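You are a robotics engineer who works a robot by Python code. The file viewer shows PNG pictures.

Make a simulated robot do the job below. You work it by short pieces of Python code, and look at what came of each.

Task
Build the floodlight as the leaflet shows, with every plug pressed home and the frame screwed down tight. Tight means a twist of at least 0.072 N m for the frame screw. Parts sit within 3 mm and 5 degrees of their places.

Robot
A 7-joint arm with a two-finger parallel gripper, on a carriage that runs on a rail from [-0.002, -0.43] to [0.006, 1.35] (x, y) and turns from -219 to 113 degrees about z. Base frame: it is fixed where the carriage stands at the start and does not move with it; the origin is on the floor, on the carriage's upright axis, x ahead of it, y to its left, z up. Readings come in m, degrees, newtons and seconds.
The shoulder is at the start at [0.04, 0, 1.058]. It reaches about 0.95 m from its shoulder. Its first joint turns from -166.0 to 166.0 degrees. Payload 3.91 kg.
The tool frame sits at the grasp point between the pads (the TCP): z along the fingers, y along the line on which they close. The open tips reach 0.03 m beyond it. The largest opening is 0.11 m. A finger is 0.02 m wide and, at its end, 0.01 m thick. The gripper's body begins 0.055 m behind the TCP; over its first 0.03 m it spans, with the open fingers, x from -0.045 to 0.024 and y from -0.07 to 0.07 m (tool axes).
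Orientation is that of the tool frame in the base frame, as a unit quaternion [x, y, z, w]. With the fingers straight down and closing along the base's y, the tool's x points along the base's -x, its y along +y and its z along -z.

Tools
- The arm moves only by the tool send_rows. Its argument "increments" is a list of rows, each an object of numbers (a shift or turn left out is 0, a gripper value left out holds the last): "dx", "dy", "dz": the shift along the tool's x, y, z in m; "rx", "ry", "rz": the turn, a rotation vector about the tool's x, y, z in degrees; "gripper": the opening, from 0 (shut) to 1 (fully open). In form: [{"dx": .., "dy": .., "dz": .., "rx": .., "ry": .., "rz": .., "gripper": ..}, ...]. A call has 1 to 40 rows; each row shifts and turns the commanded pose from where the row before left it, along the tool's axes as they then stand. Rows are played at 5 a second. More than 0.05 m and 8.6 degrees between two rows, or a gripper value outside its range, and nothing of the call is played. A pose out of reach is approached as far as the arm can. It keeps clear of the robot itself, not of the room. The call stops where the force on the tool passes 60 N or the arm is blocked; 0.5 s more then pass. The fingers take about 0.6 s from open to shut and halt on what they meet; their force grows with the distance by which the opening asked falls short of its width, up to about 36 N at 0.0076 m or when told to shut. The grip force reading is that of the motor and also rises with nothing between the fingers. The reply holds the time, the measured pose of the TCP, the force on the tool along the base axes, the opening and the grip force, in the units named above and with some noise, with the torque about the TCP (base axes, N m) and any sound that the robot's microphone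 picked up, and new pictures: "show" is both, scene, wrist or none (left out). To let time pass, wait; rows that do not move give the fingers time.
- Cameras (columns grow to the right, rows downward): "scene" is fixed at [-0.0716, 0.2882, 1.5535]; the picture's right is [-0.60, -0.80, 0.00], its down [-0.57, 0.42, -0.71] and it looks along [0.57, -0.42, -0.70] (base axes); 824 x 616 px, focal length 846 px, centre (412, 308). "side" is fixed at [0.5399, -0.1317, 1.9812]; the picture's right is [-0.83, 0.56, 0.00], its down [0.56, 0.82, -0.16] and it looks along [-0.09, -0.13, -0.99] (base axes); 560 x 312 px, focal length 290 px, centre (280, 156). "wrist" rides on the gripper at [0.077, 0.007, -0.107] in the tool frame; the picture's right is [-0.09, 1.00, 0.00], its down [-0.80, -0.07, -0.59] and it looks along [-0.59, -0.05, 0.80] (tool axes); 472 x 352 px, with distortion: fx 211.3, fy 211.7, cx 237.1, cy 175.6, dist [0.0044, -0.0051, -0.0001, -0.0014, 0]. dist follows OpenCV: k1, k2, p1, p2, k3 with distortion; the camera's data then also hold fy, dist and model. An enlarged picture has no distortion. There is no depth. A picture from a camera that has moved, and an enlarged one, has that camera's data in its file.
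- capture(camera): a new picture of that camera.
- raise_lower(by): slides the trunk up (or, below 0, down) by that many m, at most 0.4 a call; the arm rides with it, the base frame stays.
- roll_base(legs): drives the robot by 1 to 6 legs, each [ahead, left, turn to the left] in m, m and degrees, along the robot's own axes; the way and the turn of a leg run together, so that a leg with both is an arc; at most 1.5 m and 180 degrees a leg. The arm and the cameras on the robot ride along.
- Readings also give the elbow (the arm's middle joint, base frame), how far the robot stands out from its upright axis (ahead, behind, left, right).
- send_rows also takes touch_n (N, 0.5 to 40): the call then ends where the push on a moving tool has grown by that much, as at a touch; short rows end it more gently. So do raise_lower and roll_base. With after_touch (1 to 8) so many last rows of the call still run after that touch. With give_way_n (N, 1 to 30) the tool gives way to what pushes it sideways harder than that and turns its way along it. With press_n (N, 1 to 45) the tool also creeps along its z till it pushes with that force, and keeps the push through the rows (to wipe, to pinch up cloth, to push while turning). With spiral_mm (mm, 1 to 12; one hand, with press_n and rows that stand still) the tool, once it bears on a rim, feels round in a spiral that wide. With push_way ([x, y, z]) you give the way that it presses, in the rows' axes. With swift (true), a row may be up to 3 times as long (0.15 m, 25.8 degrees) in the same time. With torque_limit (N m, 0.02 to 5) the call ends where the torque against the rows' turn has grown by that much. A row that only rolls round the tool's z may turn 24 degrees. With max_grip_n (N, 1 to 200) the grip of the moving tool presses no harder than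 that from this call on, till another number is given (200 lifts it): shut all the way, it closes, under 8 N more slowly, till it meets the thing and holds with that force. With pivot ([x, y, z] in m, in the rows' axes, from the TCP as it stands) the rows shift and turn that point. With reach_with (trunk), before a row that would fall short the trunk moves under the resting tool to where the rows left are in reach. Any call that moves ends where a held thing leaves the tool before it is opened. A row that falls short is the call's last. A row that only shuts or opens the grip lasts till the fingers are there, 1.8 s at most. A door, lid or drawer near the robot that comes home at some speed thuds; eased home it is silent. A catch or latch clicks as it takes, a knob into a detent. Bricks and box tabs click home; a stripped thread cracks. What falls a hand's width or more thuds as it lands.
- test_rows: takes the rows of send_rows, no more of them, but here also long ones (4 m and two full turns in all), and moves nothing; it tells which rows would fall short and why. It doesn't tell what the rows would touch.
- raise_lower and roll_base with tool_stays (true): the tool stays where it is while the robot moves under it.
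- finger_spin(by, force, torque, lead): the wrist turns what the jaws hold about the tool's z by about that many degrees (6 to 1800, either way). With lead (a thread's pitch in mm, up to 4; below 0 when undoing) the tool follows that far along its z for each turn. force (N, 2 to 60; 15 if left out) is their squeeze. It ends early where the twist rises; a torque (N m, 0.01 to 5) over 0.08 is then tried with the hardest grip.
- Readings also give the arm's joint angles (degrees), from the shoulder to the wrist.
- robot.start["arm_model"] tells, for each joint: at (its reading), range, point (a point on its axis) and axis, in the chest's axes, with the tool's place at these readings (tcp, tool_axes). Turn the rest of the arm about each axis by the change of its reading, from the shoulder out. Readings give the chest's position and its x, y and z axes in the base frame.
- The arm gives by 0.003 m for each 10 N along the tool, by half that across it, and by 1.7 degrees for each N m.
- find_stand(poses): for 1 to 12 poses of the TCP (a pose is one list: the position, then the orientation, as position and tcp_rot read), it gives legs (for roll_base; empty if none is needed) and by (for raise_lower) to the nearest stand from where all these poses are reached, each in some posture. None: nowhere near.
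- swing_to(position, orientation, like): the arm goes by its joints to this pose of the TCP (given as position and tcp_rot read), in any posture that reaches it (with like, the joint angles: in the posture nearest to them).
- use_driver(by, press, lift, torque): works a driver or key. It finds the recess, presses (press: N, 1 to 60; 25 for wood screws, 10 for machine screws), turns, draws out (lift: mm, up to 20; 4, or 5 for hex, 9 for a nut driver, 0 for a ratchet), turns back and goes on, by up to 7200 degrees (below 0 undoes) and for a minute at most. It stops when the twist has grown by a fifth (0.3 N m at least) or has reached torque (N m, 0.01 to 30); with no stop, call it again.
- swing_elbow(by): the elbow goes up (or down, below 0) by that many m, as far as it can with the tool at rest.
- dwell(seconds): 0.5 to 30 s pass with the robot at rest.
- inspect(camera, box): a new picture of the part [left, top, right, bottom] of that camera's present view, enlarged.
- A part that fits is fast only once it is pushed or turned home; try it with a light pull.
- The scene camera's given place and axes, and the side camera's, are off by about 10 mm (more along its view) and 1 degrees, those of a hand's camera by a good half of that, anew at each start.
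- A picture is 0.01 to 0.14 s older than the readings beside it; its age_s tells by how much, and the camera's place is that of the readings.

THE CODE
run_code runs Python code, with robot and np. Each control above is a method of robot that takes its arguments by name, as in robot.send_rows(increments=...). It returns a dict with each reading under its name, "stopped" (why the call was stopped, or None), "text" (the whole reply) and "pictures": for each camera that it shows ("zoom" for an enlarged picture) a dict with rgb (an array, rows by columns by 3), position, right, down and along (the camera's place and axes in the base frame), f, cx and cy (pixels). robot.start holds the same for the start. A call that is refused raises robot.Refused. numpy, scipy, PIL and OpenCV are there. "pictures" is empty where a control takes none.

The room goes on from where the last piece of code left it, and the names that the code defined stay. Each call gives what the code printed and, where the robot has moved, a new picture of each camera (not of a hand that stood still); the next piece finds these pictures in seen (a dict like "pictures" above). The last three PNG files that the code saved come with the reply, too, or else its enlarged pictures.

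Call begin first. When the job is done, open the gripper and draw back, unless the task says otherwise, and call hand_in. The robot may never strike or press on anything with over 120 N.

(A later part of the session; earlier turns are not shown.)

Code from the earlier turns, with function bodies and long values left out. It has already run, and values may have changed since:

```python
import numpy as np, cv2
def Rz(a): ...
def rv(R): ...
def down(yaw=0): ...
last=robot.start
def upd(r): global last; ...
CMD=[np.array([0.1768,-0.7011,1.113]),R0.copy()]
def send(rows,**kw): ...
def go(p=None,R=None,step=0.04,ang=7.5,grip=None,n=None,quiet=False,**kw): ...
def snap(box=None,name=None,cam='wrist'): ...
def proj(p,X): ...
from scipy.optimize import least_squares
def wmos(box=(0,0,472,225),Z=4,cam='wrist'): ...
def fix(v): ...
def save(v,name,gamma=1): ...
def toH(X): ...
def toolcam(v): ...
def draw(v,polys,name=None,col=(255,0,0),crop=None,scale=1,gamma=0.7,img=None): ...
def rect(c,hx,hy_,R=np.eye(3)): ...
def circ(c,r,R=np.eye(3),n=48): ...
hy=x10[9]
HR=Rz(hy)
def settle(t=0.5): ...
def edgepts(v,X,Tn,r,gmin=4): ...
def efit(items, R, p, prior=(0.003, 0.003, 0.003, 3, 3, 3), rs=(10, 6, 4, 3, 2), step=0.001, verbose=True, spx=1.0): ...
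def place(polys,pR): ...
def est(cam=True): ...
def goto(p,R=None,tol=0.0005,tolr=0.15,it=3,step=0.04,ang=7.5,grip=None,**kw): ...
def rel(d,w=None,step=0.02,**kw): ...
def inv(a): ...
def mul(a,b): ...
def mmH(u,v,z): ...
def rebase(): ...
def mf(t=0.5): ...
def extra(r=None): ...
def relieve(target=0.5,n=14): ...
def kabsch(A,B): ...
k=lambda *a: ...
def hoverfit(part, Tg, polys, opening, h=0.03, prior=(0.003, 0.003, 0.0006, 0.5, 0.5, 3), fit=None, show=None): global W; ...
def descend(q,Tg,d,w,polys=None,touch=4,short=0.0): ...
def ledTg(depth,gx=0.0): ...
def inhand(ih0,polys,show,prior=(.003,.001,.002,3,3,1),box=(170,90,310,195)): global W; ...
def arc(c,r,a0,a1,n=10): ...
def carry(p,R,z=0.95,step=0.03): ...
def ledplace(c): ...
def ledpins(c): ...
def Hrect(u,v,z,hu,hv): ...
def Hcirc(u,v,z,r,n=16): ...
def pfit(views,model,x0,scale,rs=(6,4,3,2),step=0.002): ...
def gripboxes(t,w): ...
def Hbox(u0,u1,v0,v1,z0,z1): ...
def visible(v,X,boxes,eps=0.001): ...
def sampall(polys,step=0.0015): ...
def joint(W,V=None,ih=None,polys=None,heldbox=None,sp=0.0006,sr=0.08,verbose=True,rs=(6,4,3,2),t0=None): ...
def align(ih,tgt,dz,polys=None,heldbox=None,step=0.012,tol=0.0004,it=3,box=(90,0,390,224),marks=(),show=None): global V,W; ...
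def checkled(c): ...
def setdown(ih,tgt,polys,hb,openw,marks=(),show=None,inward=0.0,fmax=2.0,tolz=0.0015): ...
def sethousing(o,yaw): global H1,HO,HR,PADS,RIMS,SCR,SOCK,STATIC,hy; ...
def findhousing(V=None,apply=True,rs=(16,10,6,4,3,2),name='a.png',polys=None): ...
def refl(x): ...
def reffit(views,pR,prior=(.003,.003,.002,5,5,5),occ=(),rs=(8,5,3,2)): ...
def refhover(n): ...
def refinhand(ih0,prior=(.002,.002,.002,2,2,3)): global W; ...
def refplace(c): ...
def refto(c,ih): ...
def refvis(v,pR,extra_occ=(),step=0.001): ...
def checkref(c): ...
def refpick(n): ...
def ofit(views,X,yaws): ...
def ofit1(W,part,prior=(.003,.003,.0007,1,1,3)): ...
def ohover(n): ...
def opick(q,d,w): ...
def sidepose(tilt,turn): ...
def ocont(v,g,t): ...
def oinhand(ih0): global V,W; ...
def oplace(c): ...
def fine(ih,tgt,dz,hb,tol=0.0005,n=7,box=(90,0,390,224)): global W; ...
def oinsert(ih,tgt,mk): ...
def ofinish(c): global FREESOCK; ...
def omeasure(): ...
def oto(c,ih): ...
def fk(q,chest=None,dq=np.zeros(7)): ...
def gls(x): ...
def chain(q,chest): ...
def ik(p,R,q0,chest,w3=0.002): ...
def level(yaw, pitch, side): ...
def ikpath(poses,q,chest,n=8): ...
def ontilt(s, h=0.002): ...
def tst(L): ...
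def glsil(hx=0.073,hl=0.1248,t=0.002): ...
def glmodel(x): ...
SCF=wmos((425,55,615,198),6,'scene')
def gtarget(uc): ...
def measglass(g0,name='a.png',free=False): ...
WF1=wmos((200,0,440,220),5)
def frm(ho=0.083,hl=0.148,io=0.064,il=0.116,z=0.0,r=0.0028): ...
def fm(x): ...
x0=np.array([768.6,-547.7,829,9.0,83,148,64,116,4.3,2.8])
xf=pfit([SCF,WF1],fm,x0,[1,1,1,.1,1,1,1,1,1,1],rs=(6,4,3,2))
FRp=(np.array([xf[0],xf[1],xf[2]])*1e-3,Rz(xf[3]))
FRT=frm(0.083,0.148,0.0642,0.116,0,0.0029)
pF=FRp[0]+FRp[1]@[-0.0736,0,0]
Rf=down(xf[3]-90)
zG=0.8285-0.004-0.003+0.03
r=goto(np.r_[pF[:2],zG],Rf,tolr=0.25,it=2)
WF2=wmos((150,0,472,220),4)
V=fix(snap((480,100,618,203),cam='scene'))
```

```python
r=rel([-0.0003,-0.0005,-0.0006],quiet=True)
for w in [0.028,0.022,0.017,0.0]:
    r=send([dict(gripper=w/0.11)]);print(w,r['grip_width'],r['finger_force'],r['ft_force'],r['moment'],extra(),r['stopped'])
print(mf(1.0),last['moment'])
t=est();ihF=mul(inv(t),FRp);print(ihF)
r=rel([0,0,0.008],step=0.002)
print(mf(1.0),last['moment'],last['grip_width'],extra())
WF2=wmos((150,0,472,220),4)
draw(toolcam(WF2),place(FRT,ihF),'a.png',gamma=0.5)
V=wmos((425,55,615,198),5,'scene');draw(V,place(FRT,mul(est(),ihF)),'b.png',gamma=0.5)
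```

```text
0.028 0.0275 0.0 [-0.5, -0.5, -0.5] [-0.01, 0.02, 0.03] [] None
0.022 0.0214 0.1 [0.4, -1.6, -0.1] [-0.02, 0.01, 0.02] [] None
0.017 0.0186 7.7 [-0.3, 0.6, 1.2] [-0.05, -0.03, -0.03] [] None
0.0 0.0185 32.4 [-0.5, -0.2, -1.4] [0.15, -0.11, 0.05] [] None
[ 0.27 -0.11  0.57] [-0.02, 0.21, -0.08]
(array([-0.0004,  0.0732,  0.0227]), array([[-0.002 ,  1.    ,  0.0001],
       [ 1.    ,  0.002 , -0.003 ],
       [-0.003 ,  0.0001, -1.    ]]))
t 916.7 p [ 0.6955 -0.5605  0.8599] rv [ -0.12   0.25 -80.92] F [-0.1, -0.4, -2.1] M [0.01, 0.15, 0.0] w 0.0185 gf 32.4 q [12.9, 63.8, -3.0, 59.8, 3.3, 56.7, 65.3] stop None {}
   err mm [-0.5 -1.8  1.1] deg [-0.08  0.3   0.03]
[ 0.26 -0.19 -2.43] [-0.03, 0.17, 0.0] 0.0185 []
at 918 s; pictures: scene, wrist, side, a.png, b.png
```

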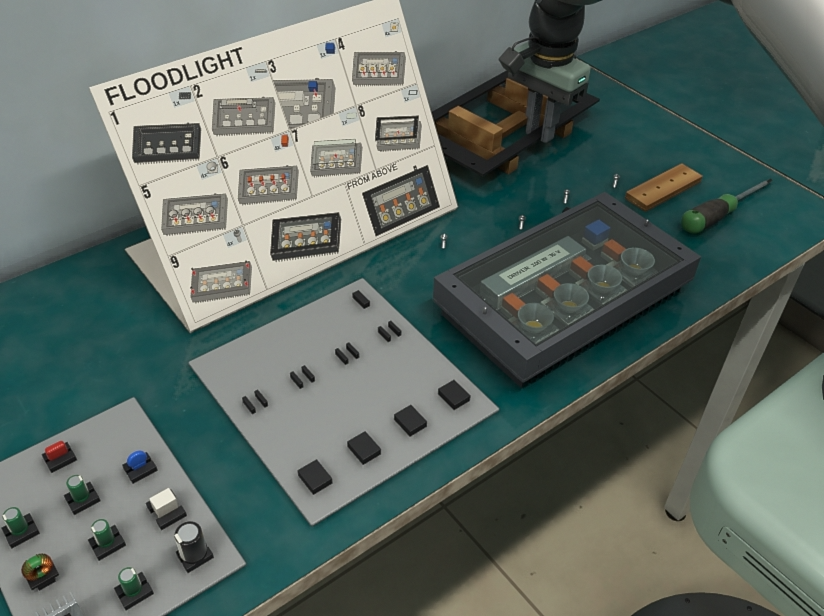

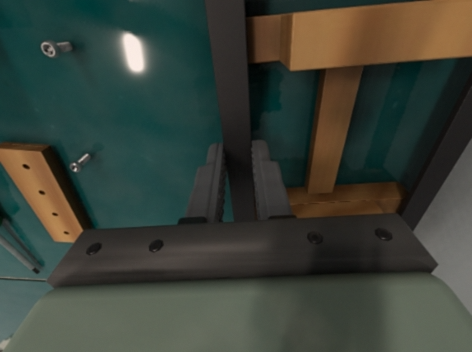

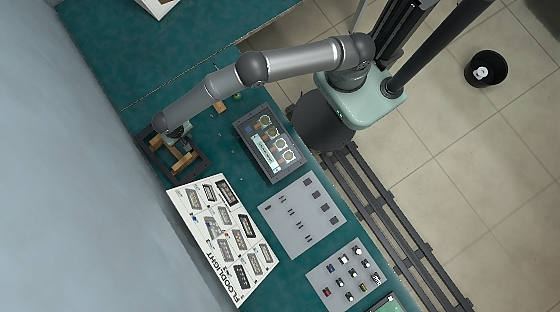

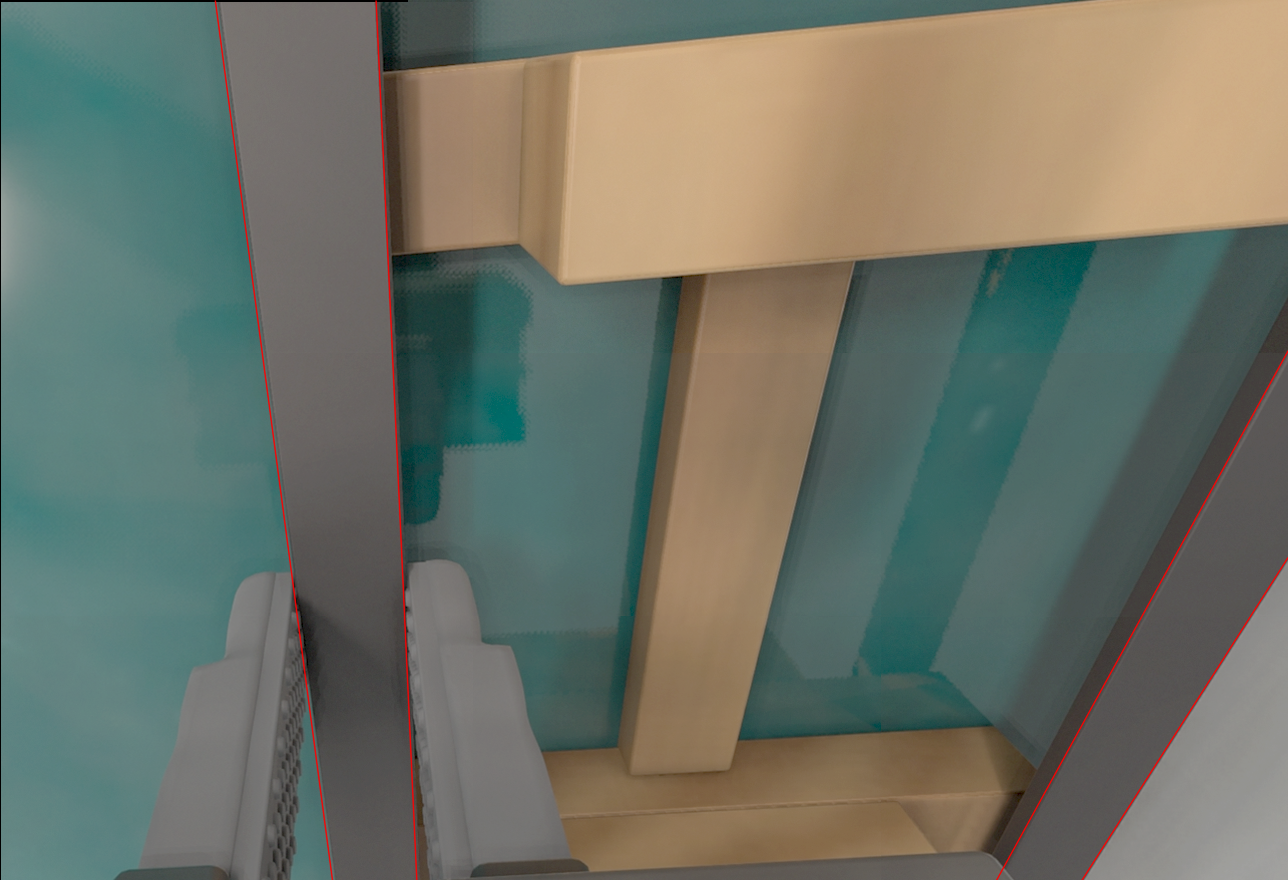

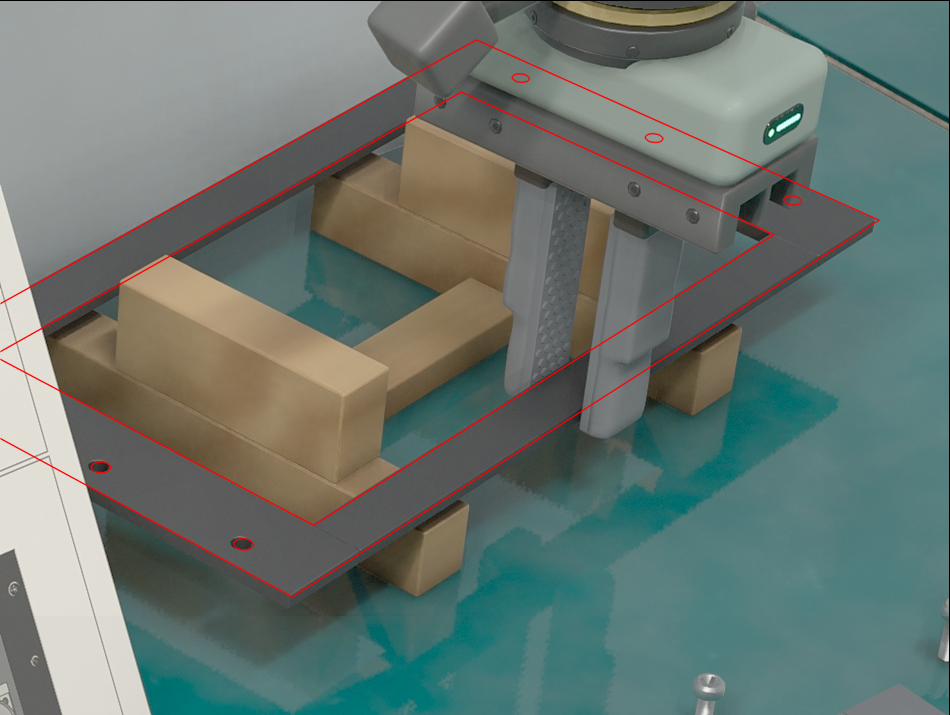

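```python
r=rel([0.001,-0.008,0.03],step=0.005,touch_n=4)
if not r['stopped']: r=rel([0,-0.004,0.07],step=0.012)
print(mf(),last['moment'],last['grip_width'],extra())
Rf2=down(hy-90)
if not r['stopped']: r=go(np.array([0.56,-0.58,0.965]),Rf2,step=0.015,ang=2)
if not r['stopped']: r=go(np.array([0.42,-0.60,0.965]),Rf2,step=0.02,ang=2)
print(mf(),last['moment'],last['grip_width'],extra())
```

```text
t 919.5 p [ 0.6964 -0.5671  0.8893] rv [ -0.12   0.25 -80.92] F [-0.3, -0.3, -3.3] M [-0.03, 0.18, 0.01] w 0.0185 gf 32.0 q [13.4, 61.6, -3.2, 59.2, 3.3, 59.5, 64.7] stop None {}
   err mm [-0.6 -0.4  0.5] deg [-0.08  0.3   0.03]
t 921.2 p [ 0.6973 -0.5711  0.9594] rv [  0.25   0.12 -80.76] F [0.2, 0.8, -1.1] M [-0.04, 0.22, 0.02] w 0.0185 gf 32.4 q [14.4, 56.3, -1.9, 57.6, 1.9, 66.1, 65.1] stop None {}
   err mm [ 0.3 -0.4  0.6] deg [ 0.11 -0.01  0.19]
[ 0.19  0.2  -2.58] [-0.07, 0.18, 0.01] 0.0185 []
t 924.6 p [ 0.56   -0.5774  0.9661] rv [ -0.13   0.13 -90.16] F [0.2, -0.2, -3.1] M [0.01, 0.15, -0.02] w 0.0185 gf 32.4 q [16.0, 36.7, -5.0, 94.5, 4.0, 49.0, 68.0] stop None {}
   err mm [0.  2.6 1.1] deg [0.   0.16 0.26]
t 926.8 p [ 0.4207 -0.5994  0.9656] rv [ -0.    -0.   -90.16] F [-0.9, -0.3, -3.3] M [-0.01, 0.18, 0.0] w 0.0185 gf 32.5 q [23.9, 23.2, -5.3, 119.3, 3.4, 37.7, 59.1] stop None {}
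   err mm [0.7 0.6 0.6] deg [0.   0.   0.26]
[-0.13 -0.15 -2.41] [0.0, 0.18, -0.03] 0.0185 []
at 927 s; pictures: scene, wrist, side
```

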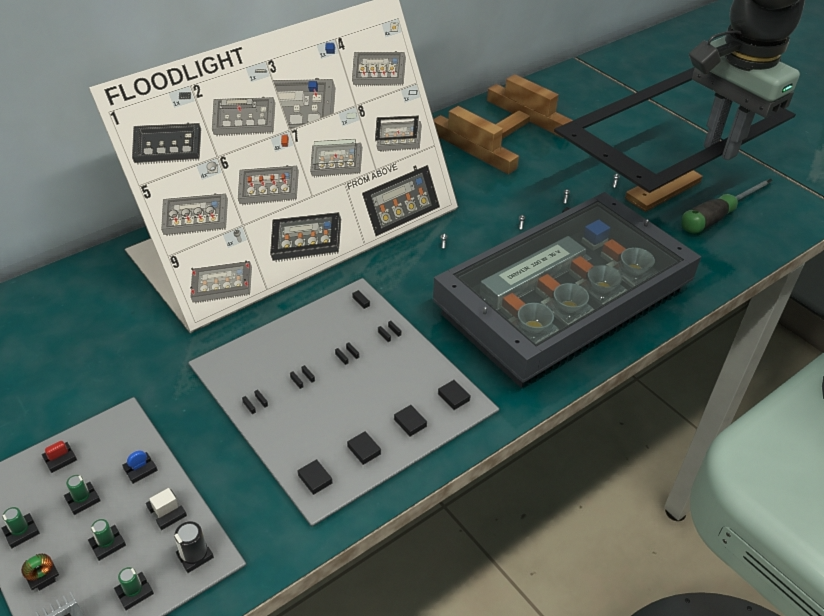

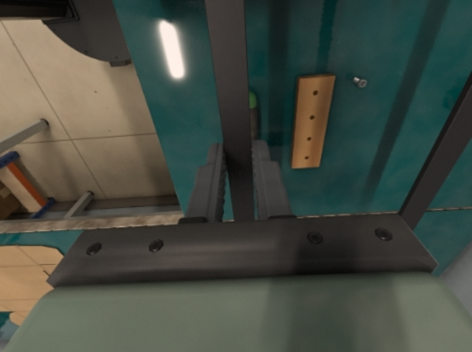

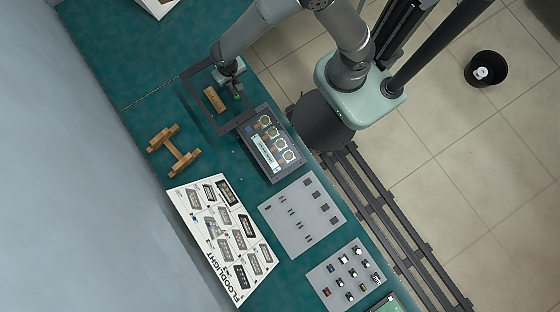

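```python
r=upd(robot.roll_base(legs=[[0,0.28,0]]));print(r['stopped'],r['robot x, y, heading']);rebase()
FT=(mmH(-6,0,0.8658),HR)  # seated frame, top face
tF=mul(FT,inv(ihF));print(tF[0])
r=go(tF[0]+[0,0,0.07],tF[1],step=0.015,ang=2)
r=go(tF[0]+[0,0,0.03],tF[1],step=0.008,touch_n=4)
r=goto(tF[0]+[0,0,0.028],tF[1],tolr=0.2,it=2)
WF3=wmos((150,0,472,220),4)
V=wmos((420,160,725,395),5,'scene')
t=est();gF=mul(t,ihF)
draw(toolcam(WF3),place(FRT,ihF),'a.png',gamma=0.5)
draw(V,place(FRT,gF),'b.png',gamma=0.5)
```

```text
None [-0.0009, -0.1165, 0.3]
[ 0.3551 -0.3484  0.8887]
t 931.9 p [ 0.3556 -0.3503  0.9596] rv [  0.13   0.13 -90.16] F [0.2, -0.3, -2.3] M [0.03, 0.17, 0.04] w 0.0185 gf 32.8 q [31.2, 19.8, -6.8, 126.8, 4.2, 33.7, 49.5] stop None {}
   err mm [ 0.5 -1.9  0.9] deg [ 0.15 -0.17  0.14]
t 933.9 p [ 0.3539 -0.3507  0.9198] rv [ -0.     0.13 -90.16] F [0.2, -0.1, -2.3] M [-0.01, 0.19, 0.01] w 0.0185 gf 32.5 q [31.8, 25.0, -6.2, 127.7, 5.6, 27.6, 48.2] stop None {}
   err mm [-1.2 -2.3  1.1] deg [ 0.07 -0.09  0.14]
t 936.7 p [ 0.3555 -0.3476  0.9166] rv [ -0.25   0.25 -90.24] F [0.2, -0.2, -2.7] M [0.01, 0.2, 0.0] w 0.0185 gf 32.2 q [31.3, 25.5, -6.3, 127.7, 5.5, 27.3, 48.7] stop None {}
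   its 2 err mm [-0.   0.2 -0. ] deg [-0.    0.16  0.12] cmd off [ 0.4  1.3 -0.1]
at 937 s; pictures: scene, wrist, side, a.png, b.png
```

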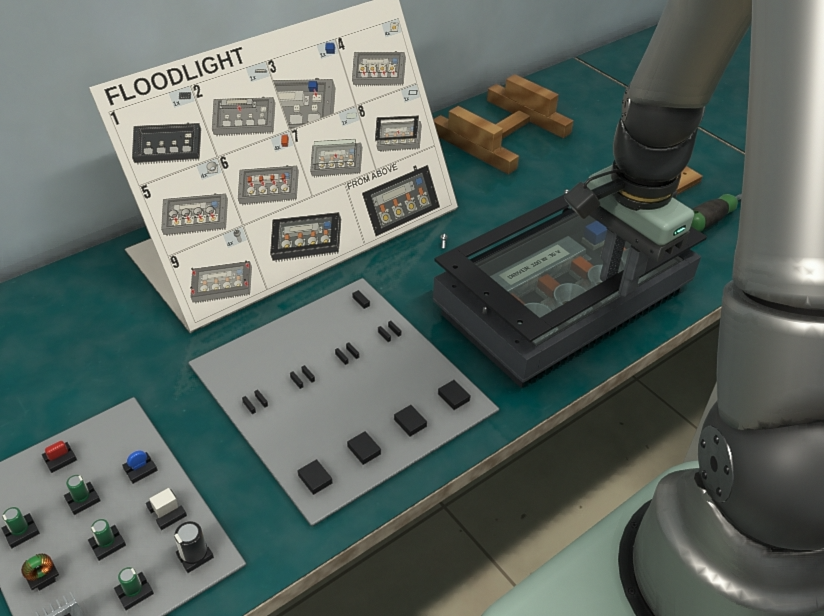

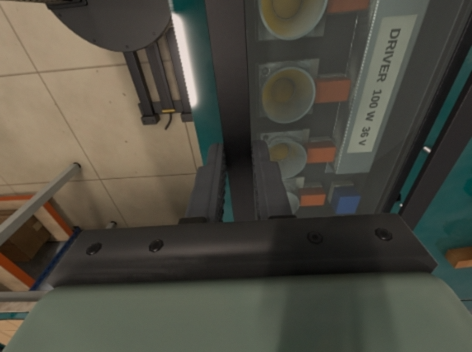

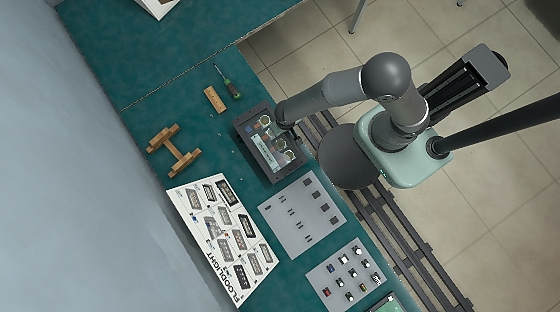

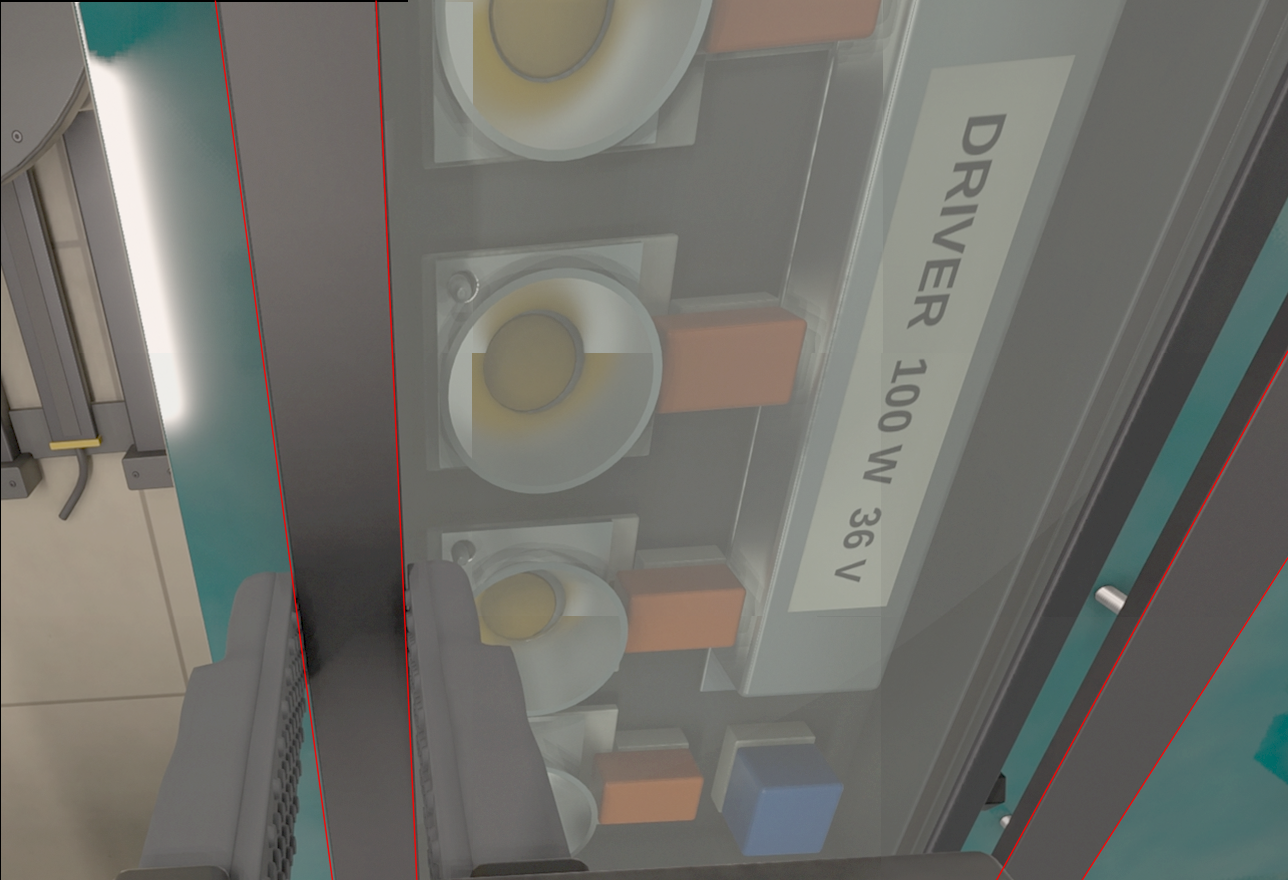

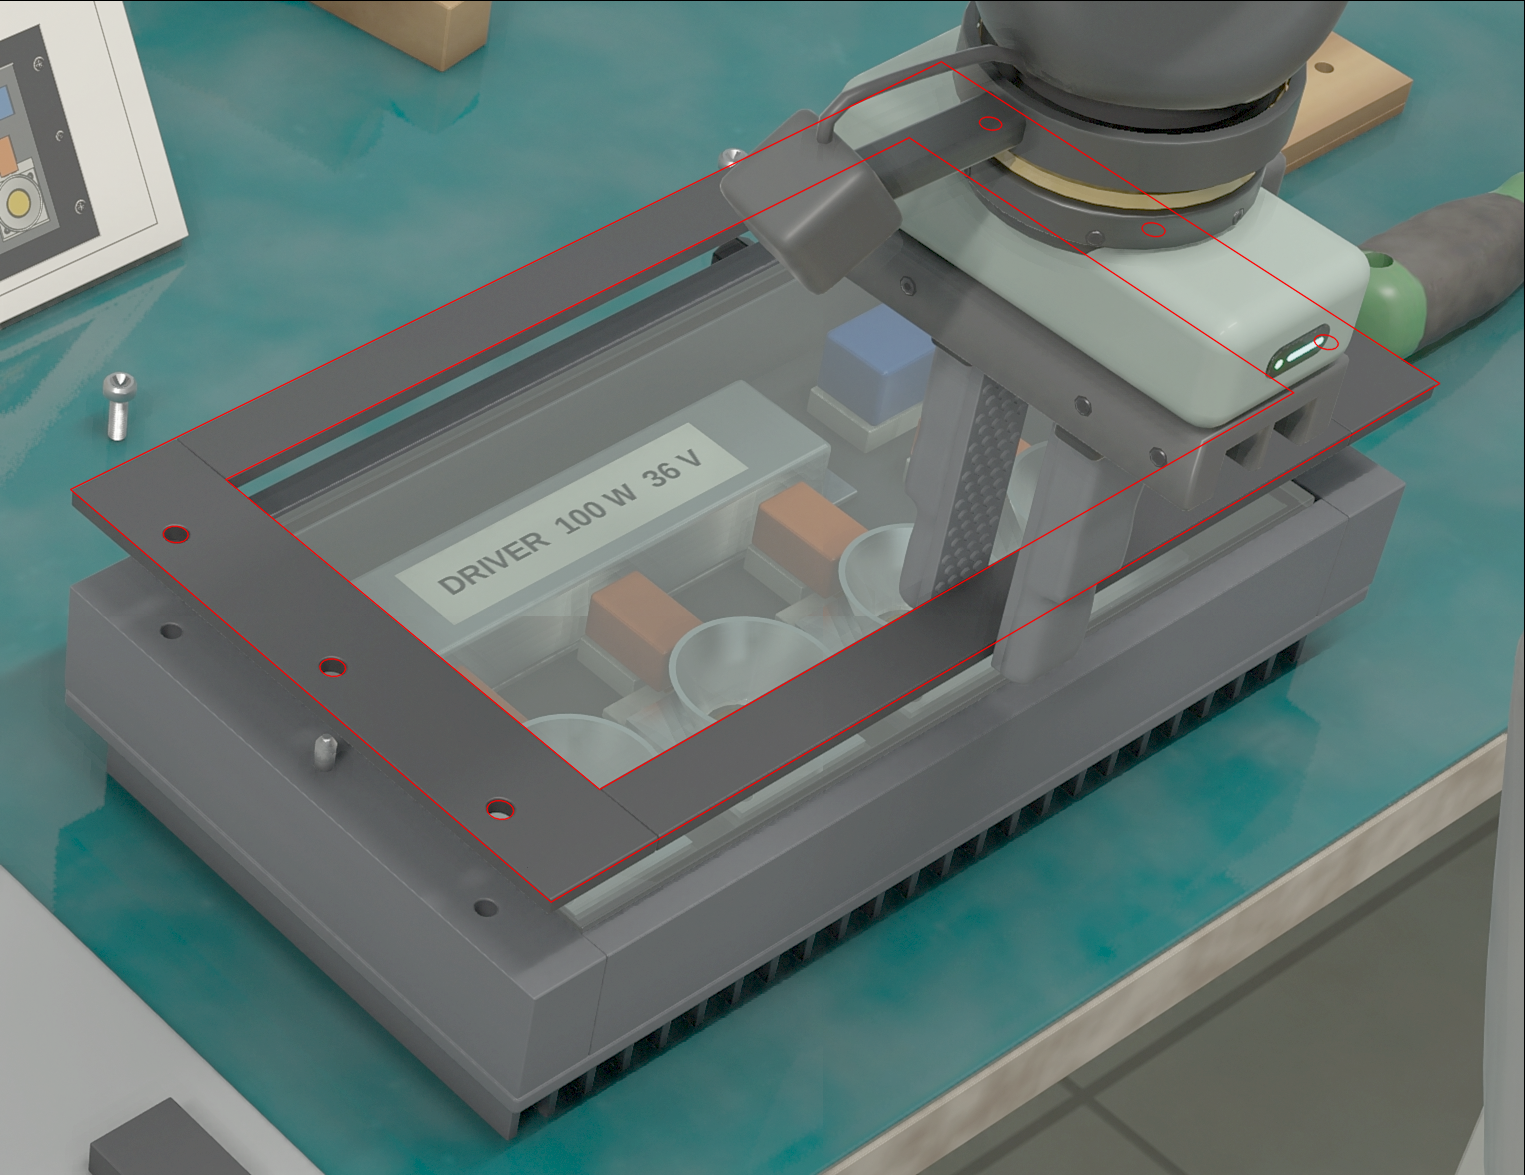

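```python
def frvis(V,g,t):
    X,Tn=sampall(FRT,0.002);Xw=X@g[1].T+g[0]
    boxes=gripboxes(t,last['grip_width'])+[(t[0]+t[1]@[0.07,0.007,-0.115],t[1],np.array([.035,.025,.03]))]
    boxes=[(c,R,h+0.003) for c,R,h in boxes]
    k=visible(V,Xw,boxes);return X[k],Tn[k]
def measframe(name='b.png',t=None,g=None):
    V=wmos((420,160,725,395),4,'scene');t=t or est();g=g or mul(t,ihF)
    X,Tn=frvis(V,g,t);x=np.zeros(3)
    ps=lambda x:(g[0]+[x[0]*1e-3,x[1]*1e-3,0],Rz(x[2])@g[1])
    for r in(5,3,2,2):
        p,R=ps(x);u,n,ok=edgepts(V,X@R.T+p,Tn@R.T,r)
        def res(x):
            p,R=ps(x);return ((proj(V,X[ok]@R.T+p)-u[ok])*n[ok]).sum(1)
        x=least_squares(res,x,x_scale=[1,1,.1],loss='cauchy',f_scale=0.6).x
    g1=ps(x)
    pins=[(toH(g1[0]+g1[1]@[0,s*.138,-.004])-[-.006,s*.138,.8618])*1e3 for s in(1,-1)]
    print('fit',x.round(2),'n',ok.sum(),'med',np.median(abs(res(x))).round(2),'centre',((toH(g1[0])-[-.006,0,.8658])*1e3).round(2),'rot',rv(g1[1]@HR.T).round(2),'holes',np.round(pins,2).tolist())
    if name: draw(V,place(FRT,g1),name,gamma=0.5)
    return g1,V
r=rel([0,0,-0.016],step=0.004)
settle();g1,V=measframe()
```

```text
t 938.0 p [ 0.3558 -0.3477  0.8994] rv [ -0.25   0.25 -90.24] F [0.1, 0.0, -2.5] M [0.03, 0.18, 0.01] w 0.0185 gf 32.6 q [31.7, 27.7, -5.9, 127.9, 6.1, 25.0, 48.1] stop None {}
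   err mm [ 0.3 -0.5 -1.2] deg [0.01 0.14 0.2 ]
fit [-0.02 -0.05  0.01] n 459 med 0.4 centre [ 0.17  0.08 11.83] rot [0.01 0.15 0.12] holes [[-0.14, 0.08, 11.85], [0.46, 0.09, 11.8]]
at 938 s; pictures: scene, wrist, side, b.png
```

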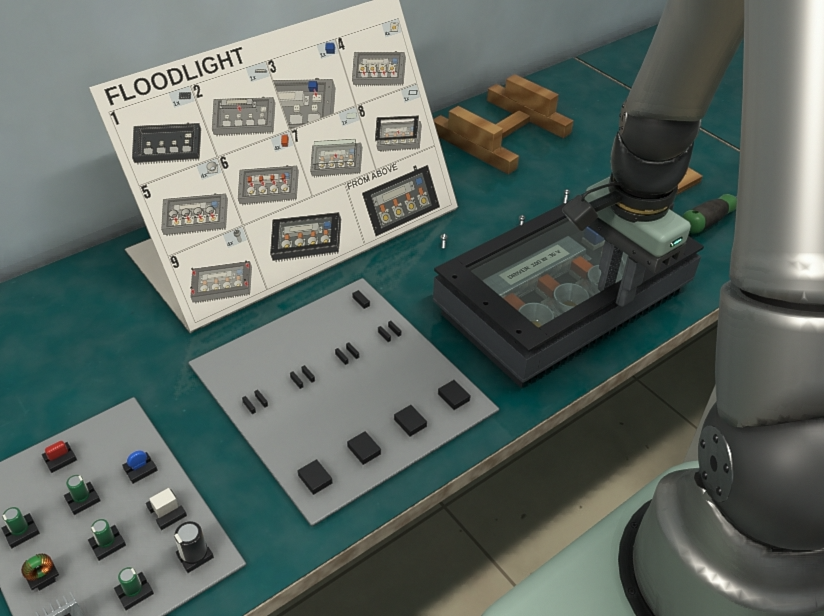

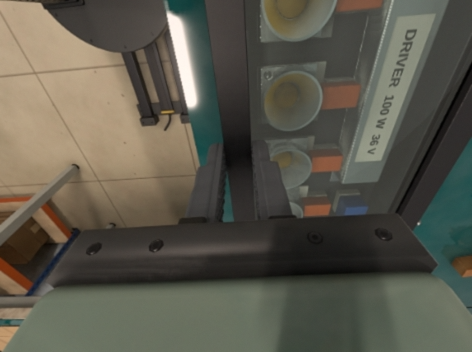

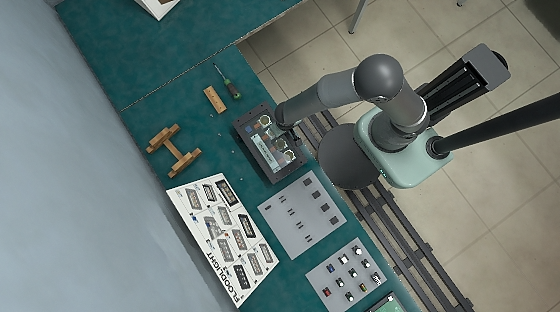

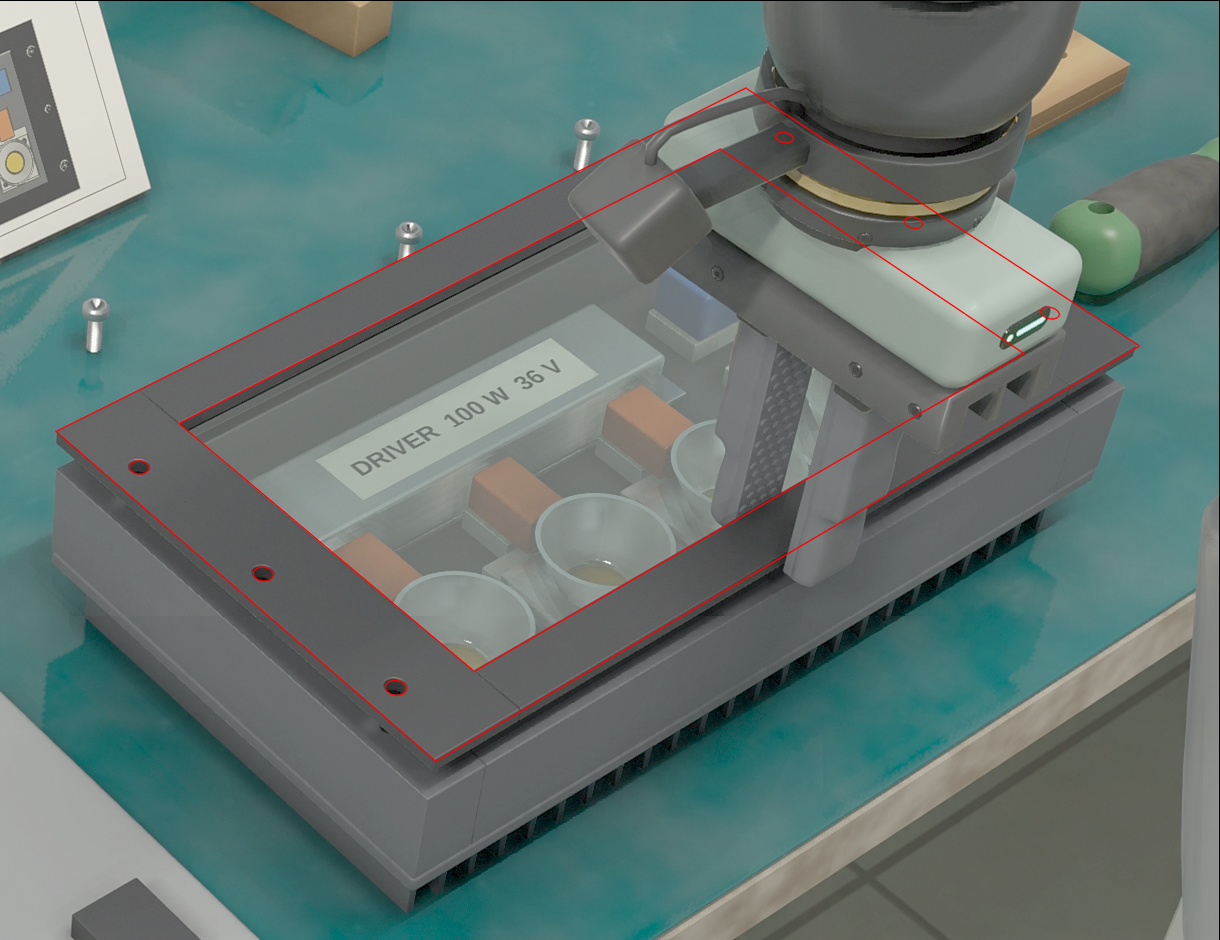

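```python
for i in range(10):
    r=rel([0,0,-0.001],quiet=True);f=mf();t=est(False);g=mul(t,ihF);d=(toH(g[0])-[-.006,0,.8658])*1e3
    print(i,d.round(1),rv(g[1]@HR.T).round(2),f.round(2),last['moment'],extra())
    if r['stopped'] or f[2]>-0.8 or np.linalg.norm(f[:2])>3 or d[2]<4.2: break
g1,V=measframe();save(V,'a.png',0.5)
```

```text
0 [-0.3  1.3 11.2] [0.06 0.19 0.07] [ 0.03  0.25 -2.17] [-0.02, 0.2, 0.0] []
1 [-0.6  0.6  9.8] [0.04 0.2  0.07] [-0.28 -0.14 -2.56] [0.01, 0.15, 0.04] []
2 [-0.9 -0.   8.8] [0.03 0.21 0.07] [-0.05  0.22 -2.13] [0.0, 0.19, -0.04] []
3 [-0.5  0.2  8.4] [0.02 0.13 0.22] [ 0.18 -0.13 -2.12] [-0.02, 0.19, 0.0] []
4 [-0.7 -0.5  7.6] [ 0.16  0.07 -0.03] [ 0.76 -0.05 -1.86] [0.11, 0.13, -0.06] []
5 [-0.7 -0.8  5.9] [0.06 0.23 0.1 ] [ 0.14 -0.16 -2.38] [0.03, 0.18, -0.04] []
6 [0.1 0.3 5.1] [ 0.07  0.22 -0.01] [-0.43 -0.17 -2.2 ] [0.0, 0.22, -0.05] []
7 [-0.4  0.1  4.5] [0.01 0.14 0.1 ] [-0.42 -0.11 -2.85] [0.0, 0.2, -0.04] []
8 [-0.6  0.   3.1] [0.08 0.17 0.09] [ 0.2   0.48 -1.65] [-0.01, 0.16, 0.01] []
fit [0.4  0.2  0.09] n 461 med 0.37 centre [-0.12  0.25  3.13] rot [0.06 0.16 0.18] holes [[-0.56, 0.25, 3.26], [0.31, 0.26, 2.99]]
at 947 s; pictures: scene, wrist, side, b.png, a.png
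```

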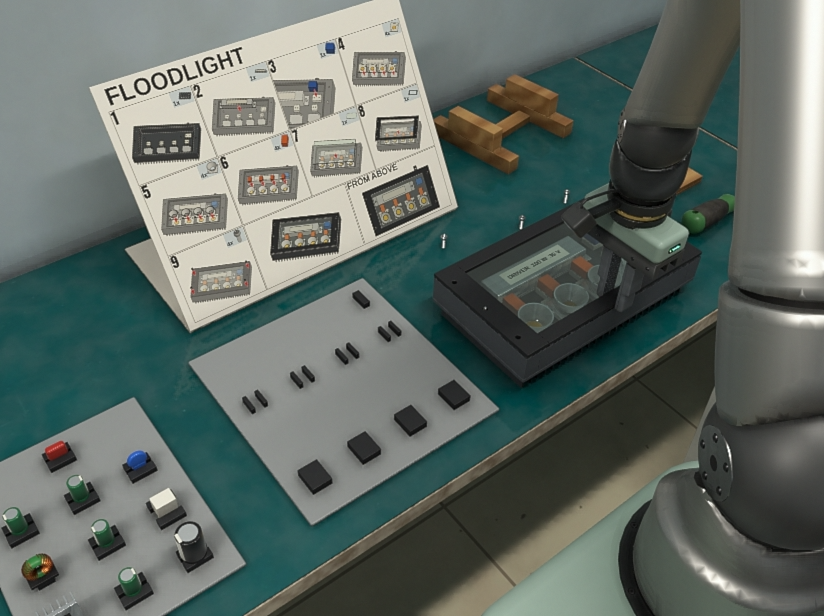

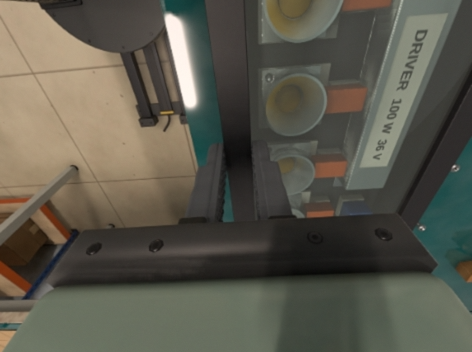

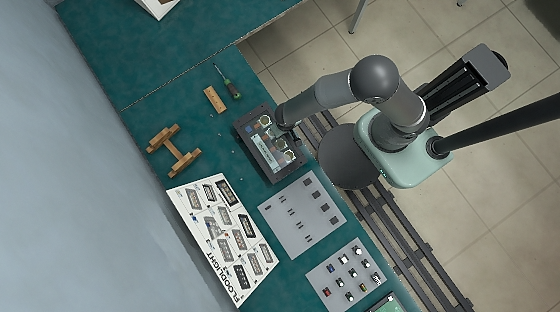

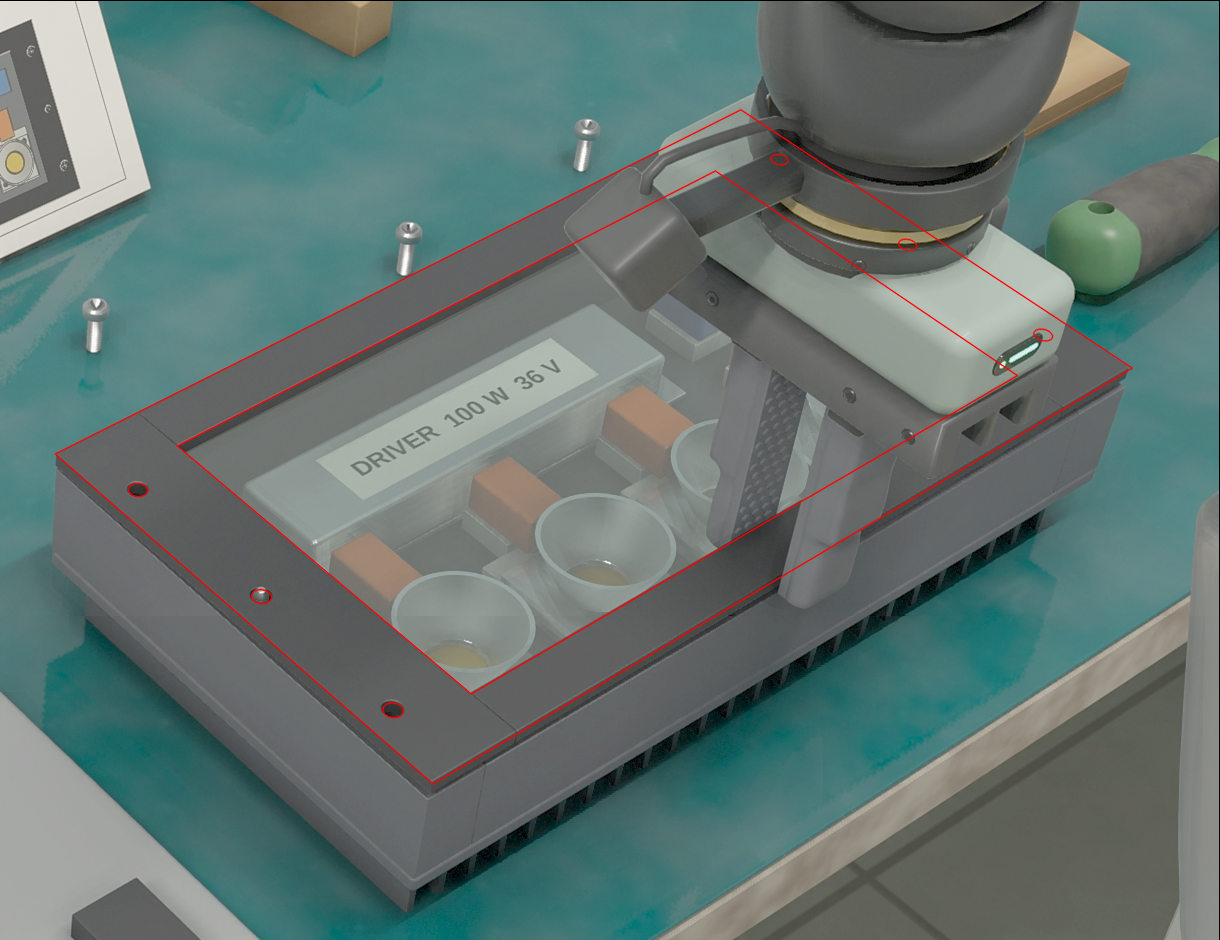

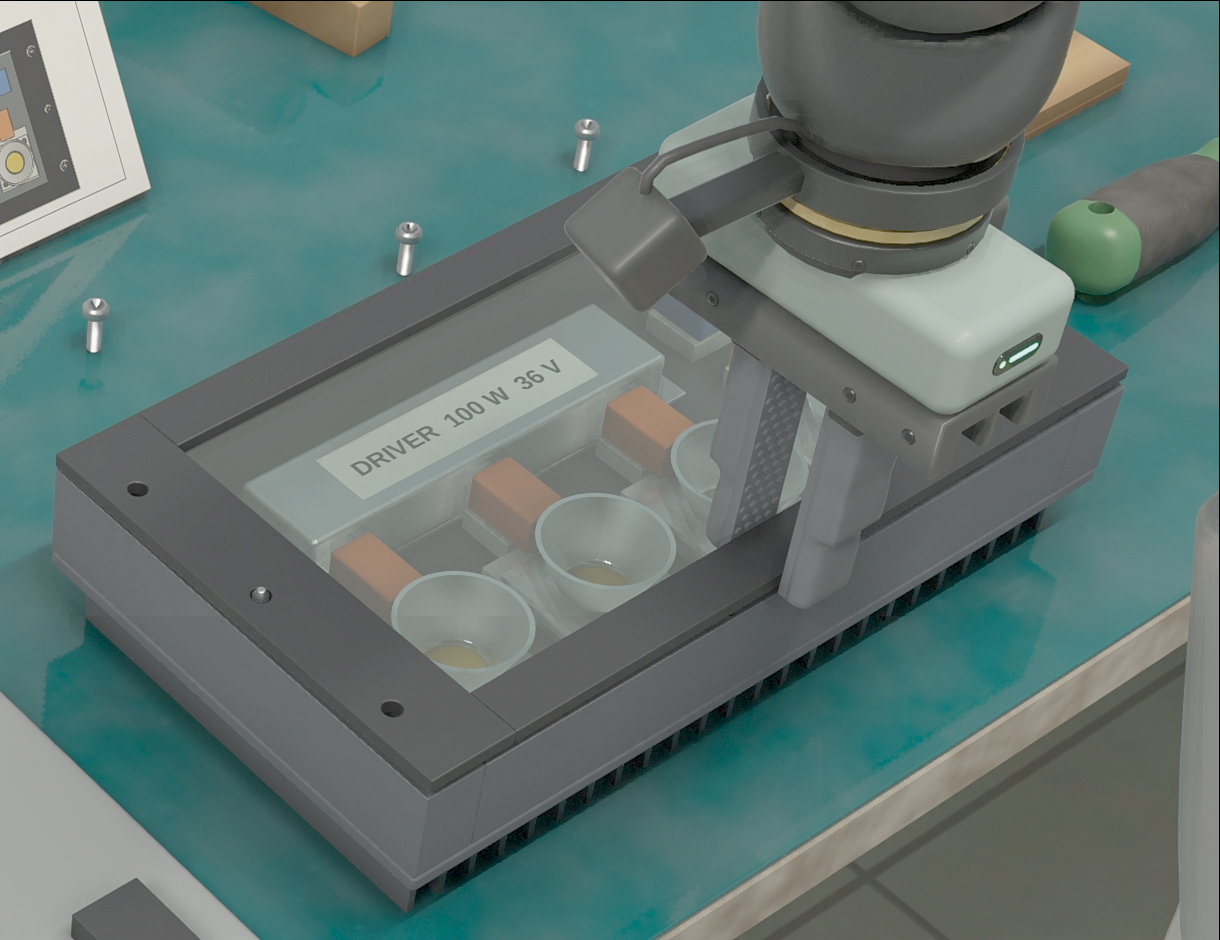

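```python
r=send([dict(gripper=0.0175/0.11)]);print(r['grip_width'],r['finger_force'],r['ft_force'],r['moment'],extra())
r=send([dict(gripper=0.026/0.11)]);print(r['grip_width'],r['finger_force'],r['ft_force'],r['moment'],extra())
print(mf(),last['moment'])
r=rel([0,0,0.02],step=0.005)
r=go(mmH(-100,-170,1.0),step=0.025)
V=wmos((425,180,725,395),6,'scene')
q=efit([(V,FRT)],HR,FT[0],prior=(.003,.003,1e-6,1e-3,1e-3,3),step=0.002)
print((toH(q[0])*1e3).round(2))
save(V,'a.png',0.5)
```

```text
0.0189 5.0 [0.6, 0.2, 0.4] [-0.02, 0.03, 0.0] []
0.0258 0.2 [0.3, -0.8, 2.6] [0.0, -0.06, -0.03] []
[ 0.71 -0.6   2.76] [0.01, -0.05, -0.01]
t 950.6 p [ 0.3545 -0.349   0.9123] rv [ -0.    -0.13 -90.49] F [-0.1, 0.2, -0.1] M [0.01, 0.01, 0.01] w 0.0261 gf 0.0 q [31.6, 25.9, -6.3, 128.2, 6.3, 26.2, 48.1] stop None {}
   err mm [-1.  -1.8  0.7] deg [-0.07 -0.27 -0.05]
t 952.7 p [ 0.3322 -0.5201  0.9994] rv [  0.13  -0.13 -90.49] F [-0.5, -0.5, -0.9] M [0.02, 0.0, 0.01] w 0.0261 gf 0.0 q [48.1, 27.5, -8.2, 104.9, 5.2, 48.0, 32.0] stop None {}
   err mm [-0.8 -1.6 -0.6] deg [ 0.01 -0.35 -0.05]
efit n [(897, 910)] med px 0.52 shift [ 0.64 -0.86 -0.  ] [ 0.   0.  -0.1]
[ -5.36  -0.86 865.8 ]
at 953 s; pictures: scene, wrist, side, a.png
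```

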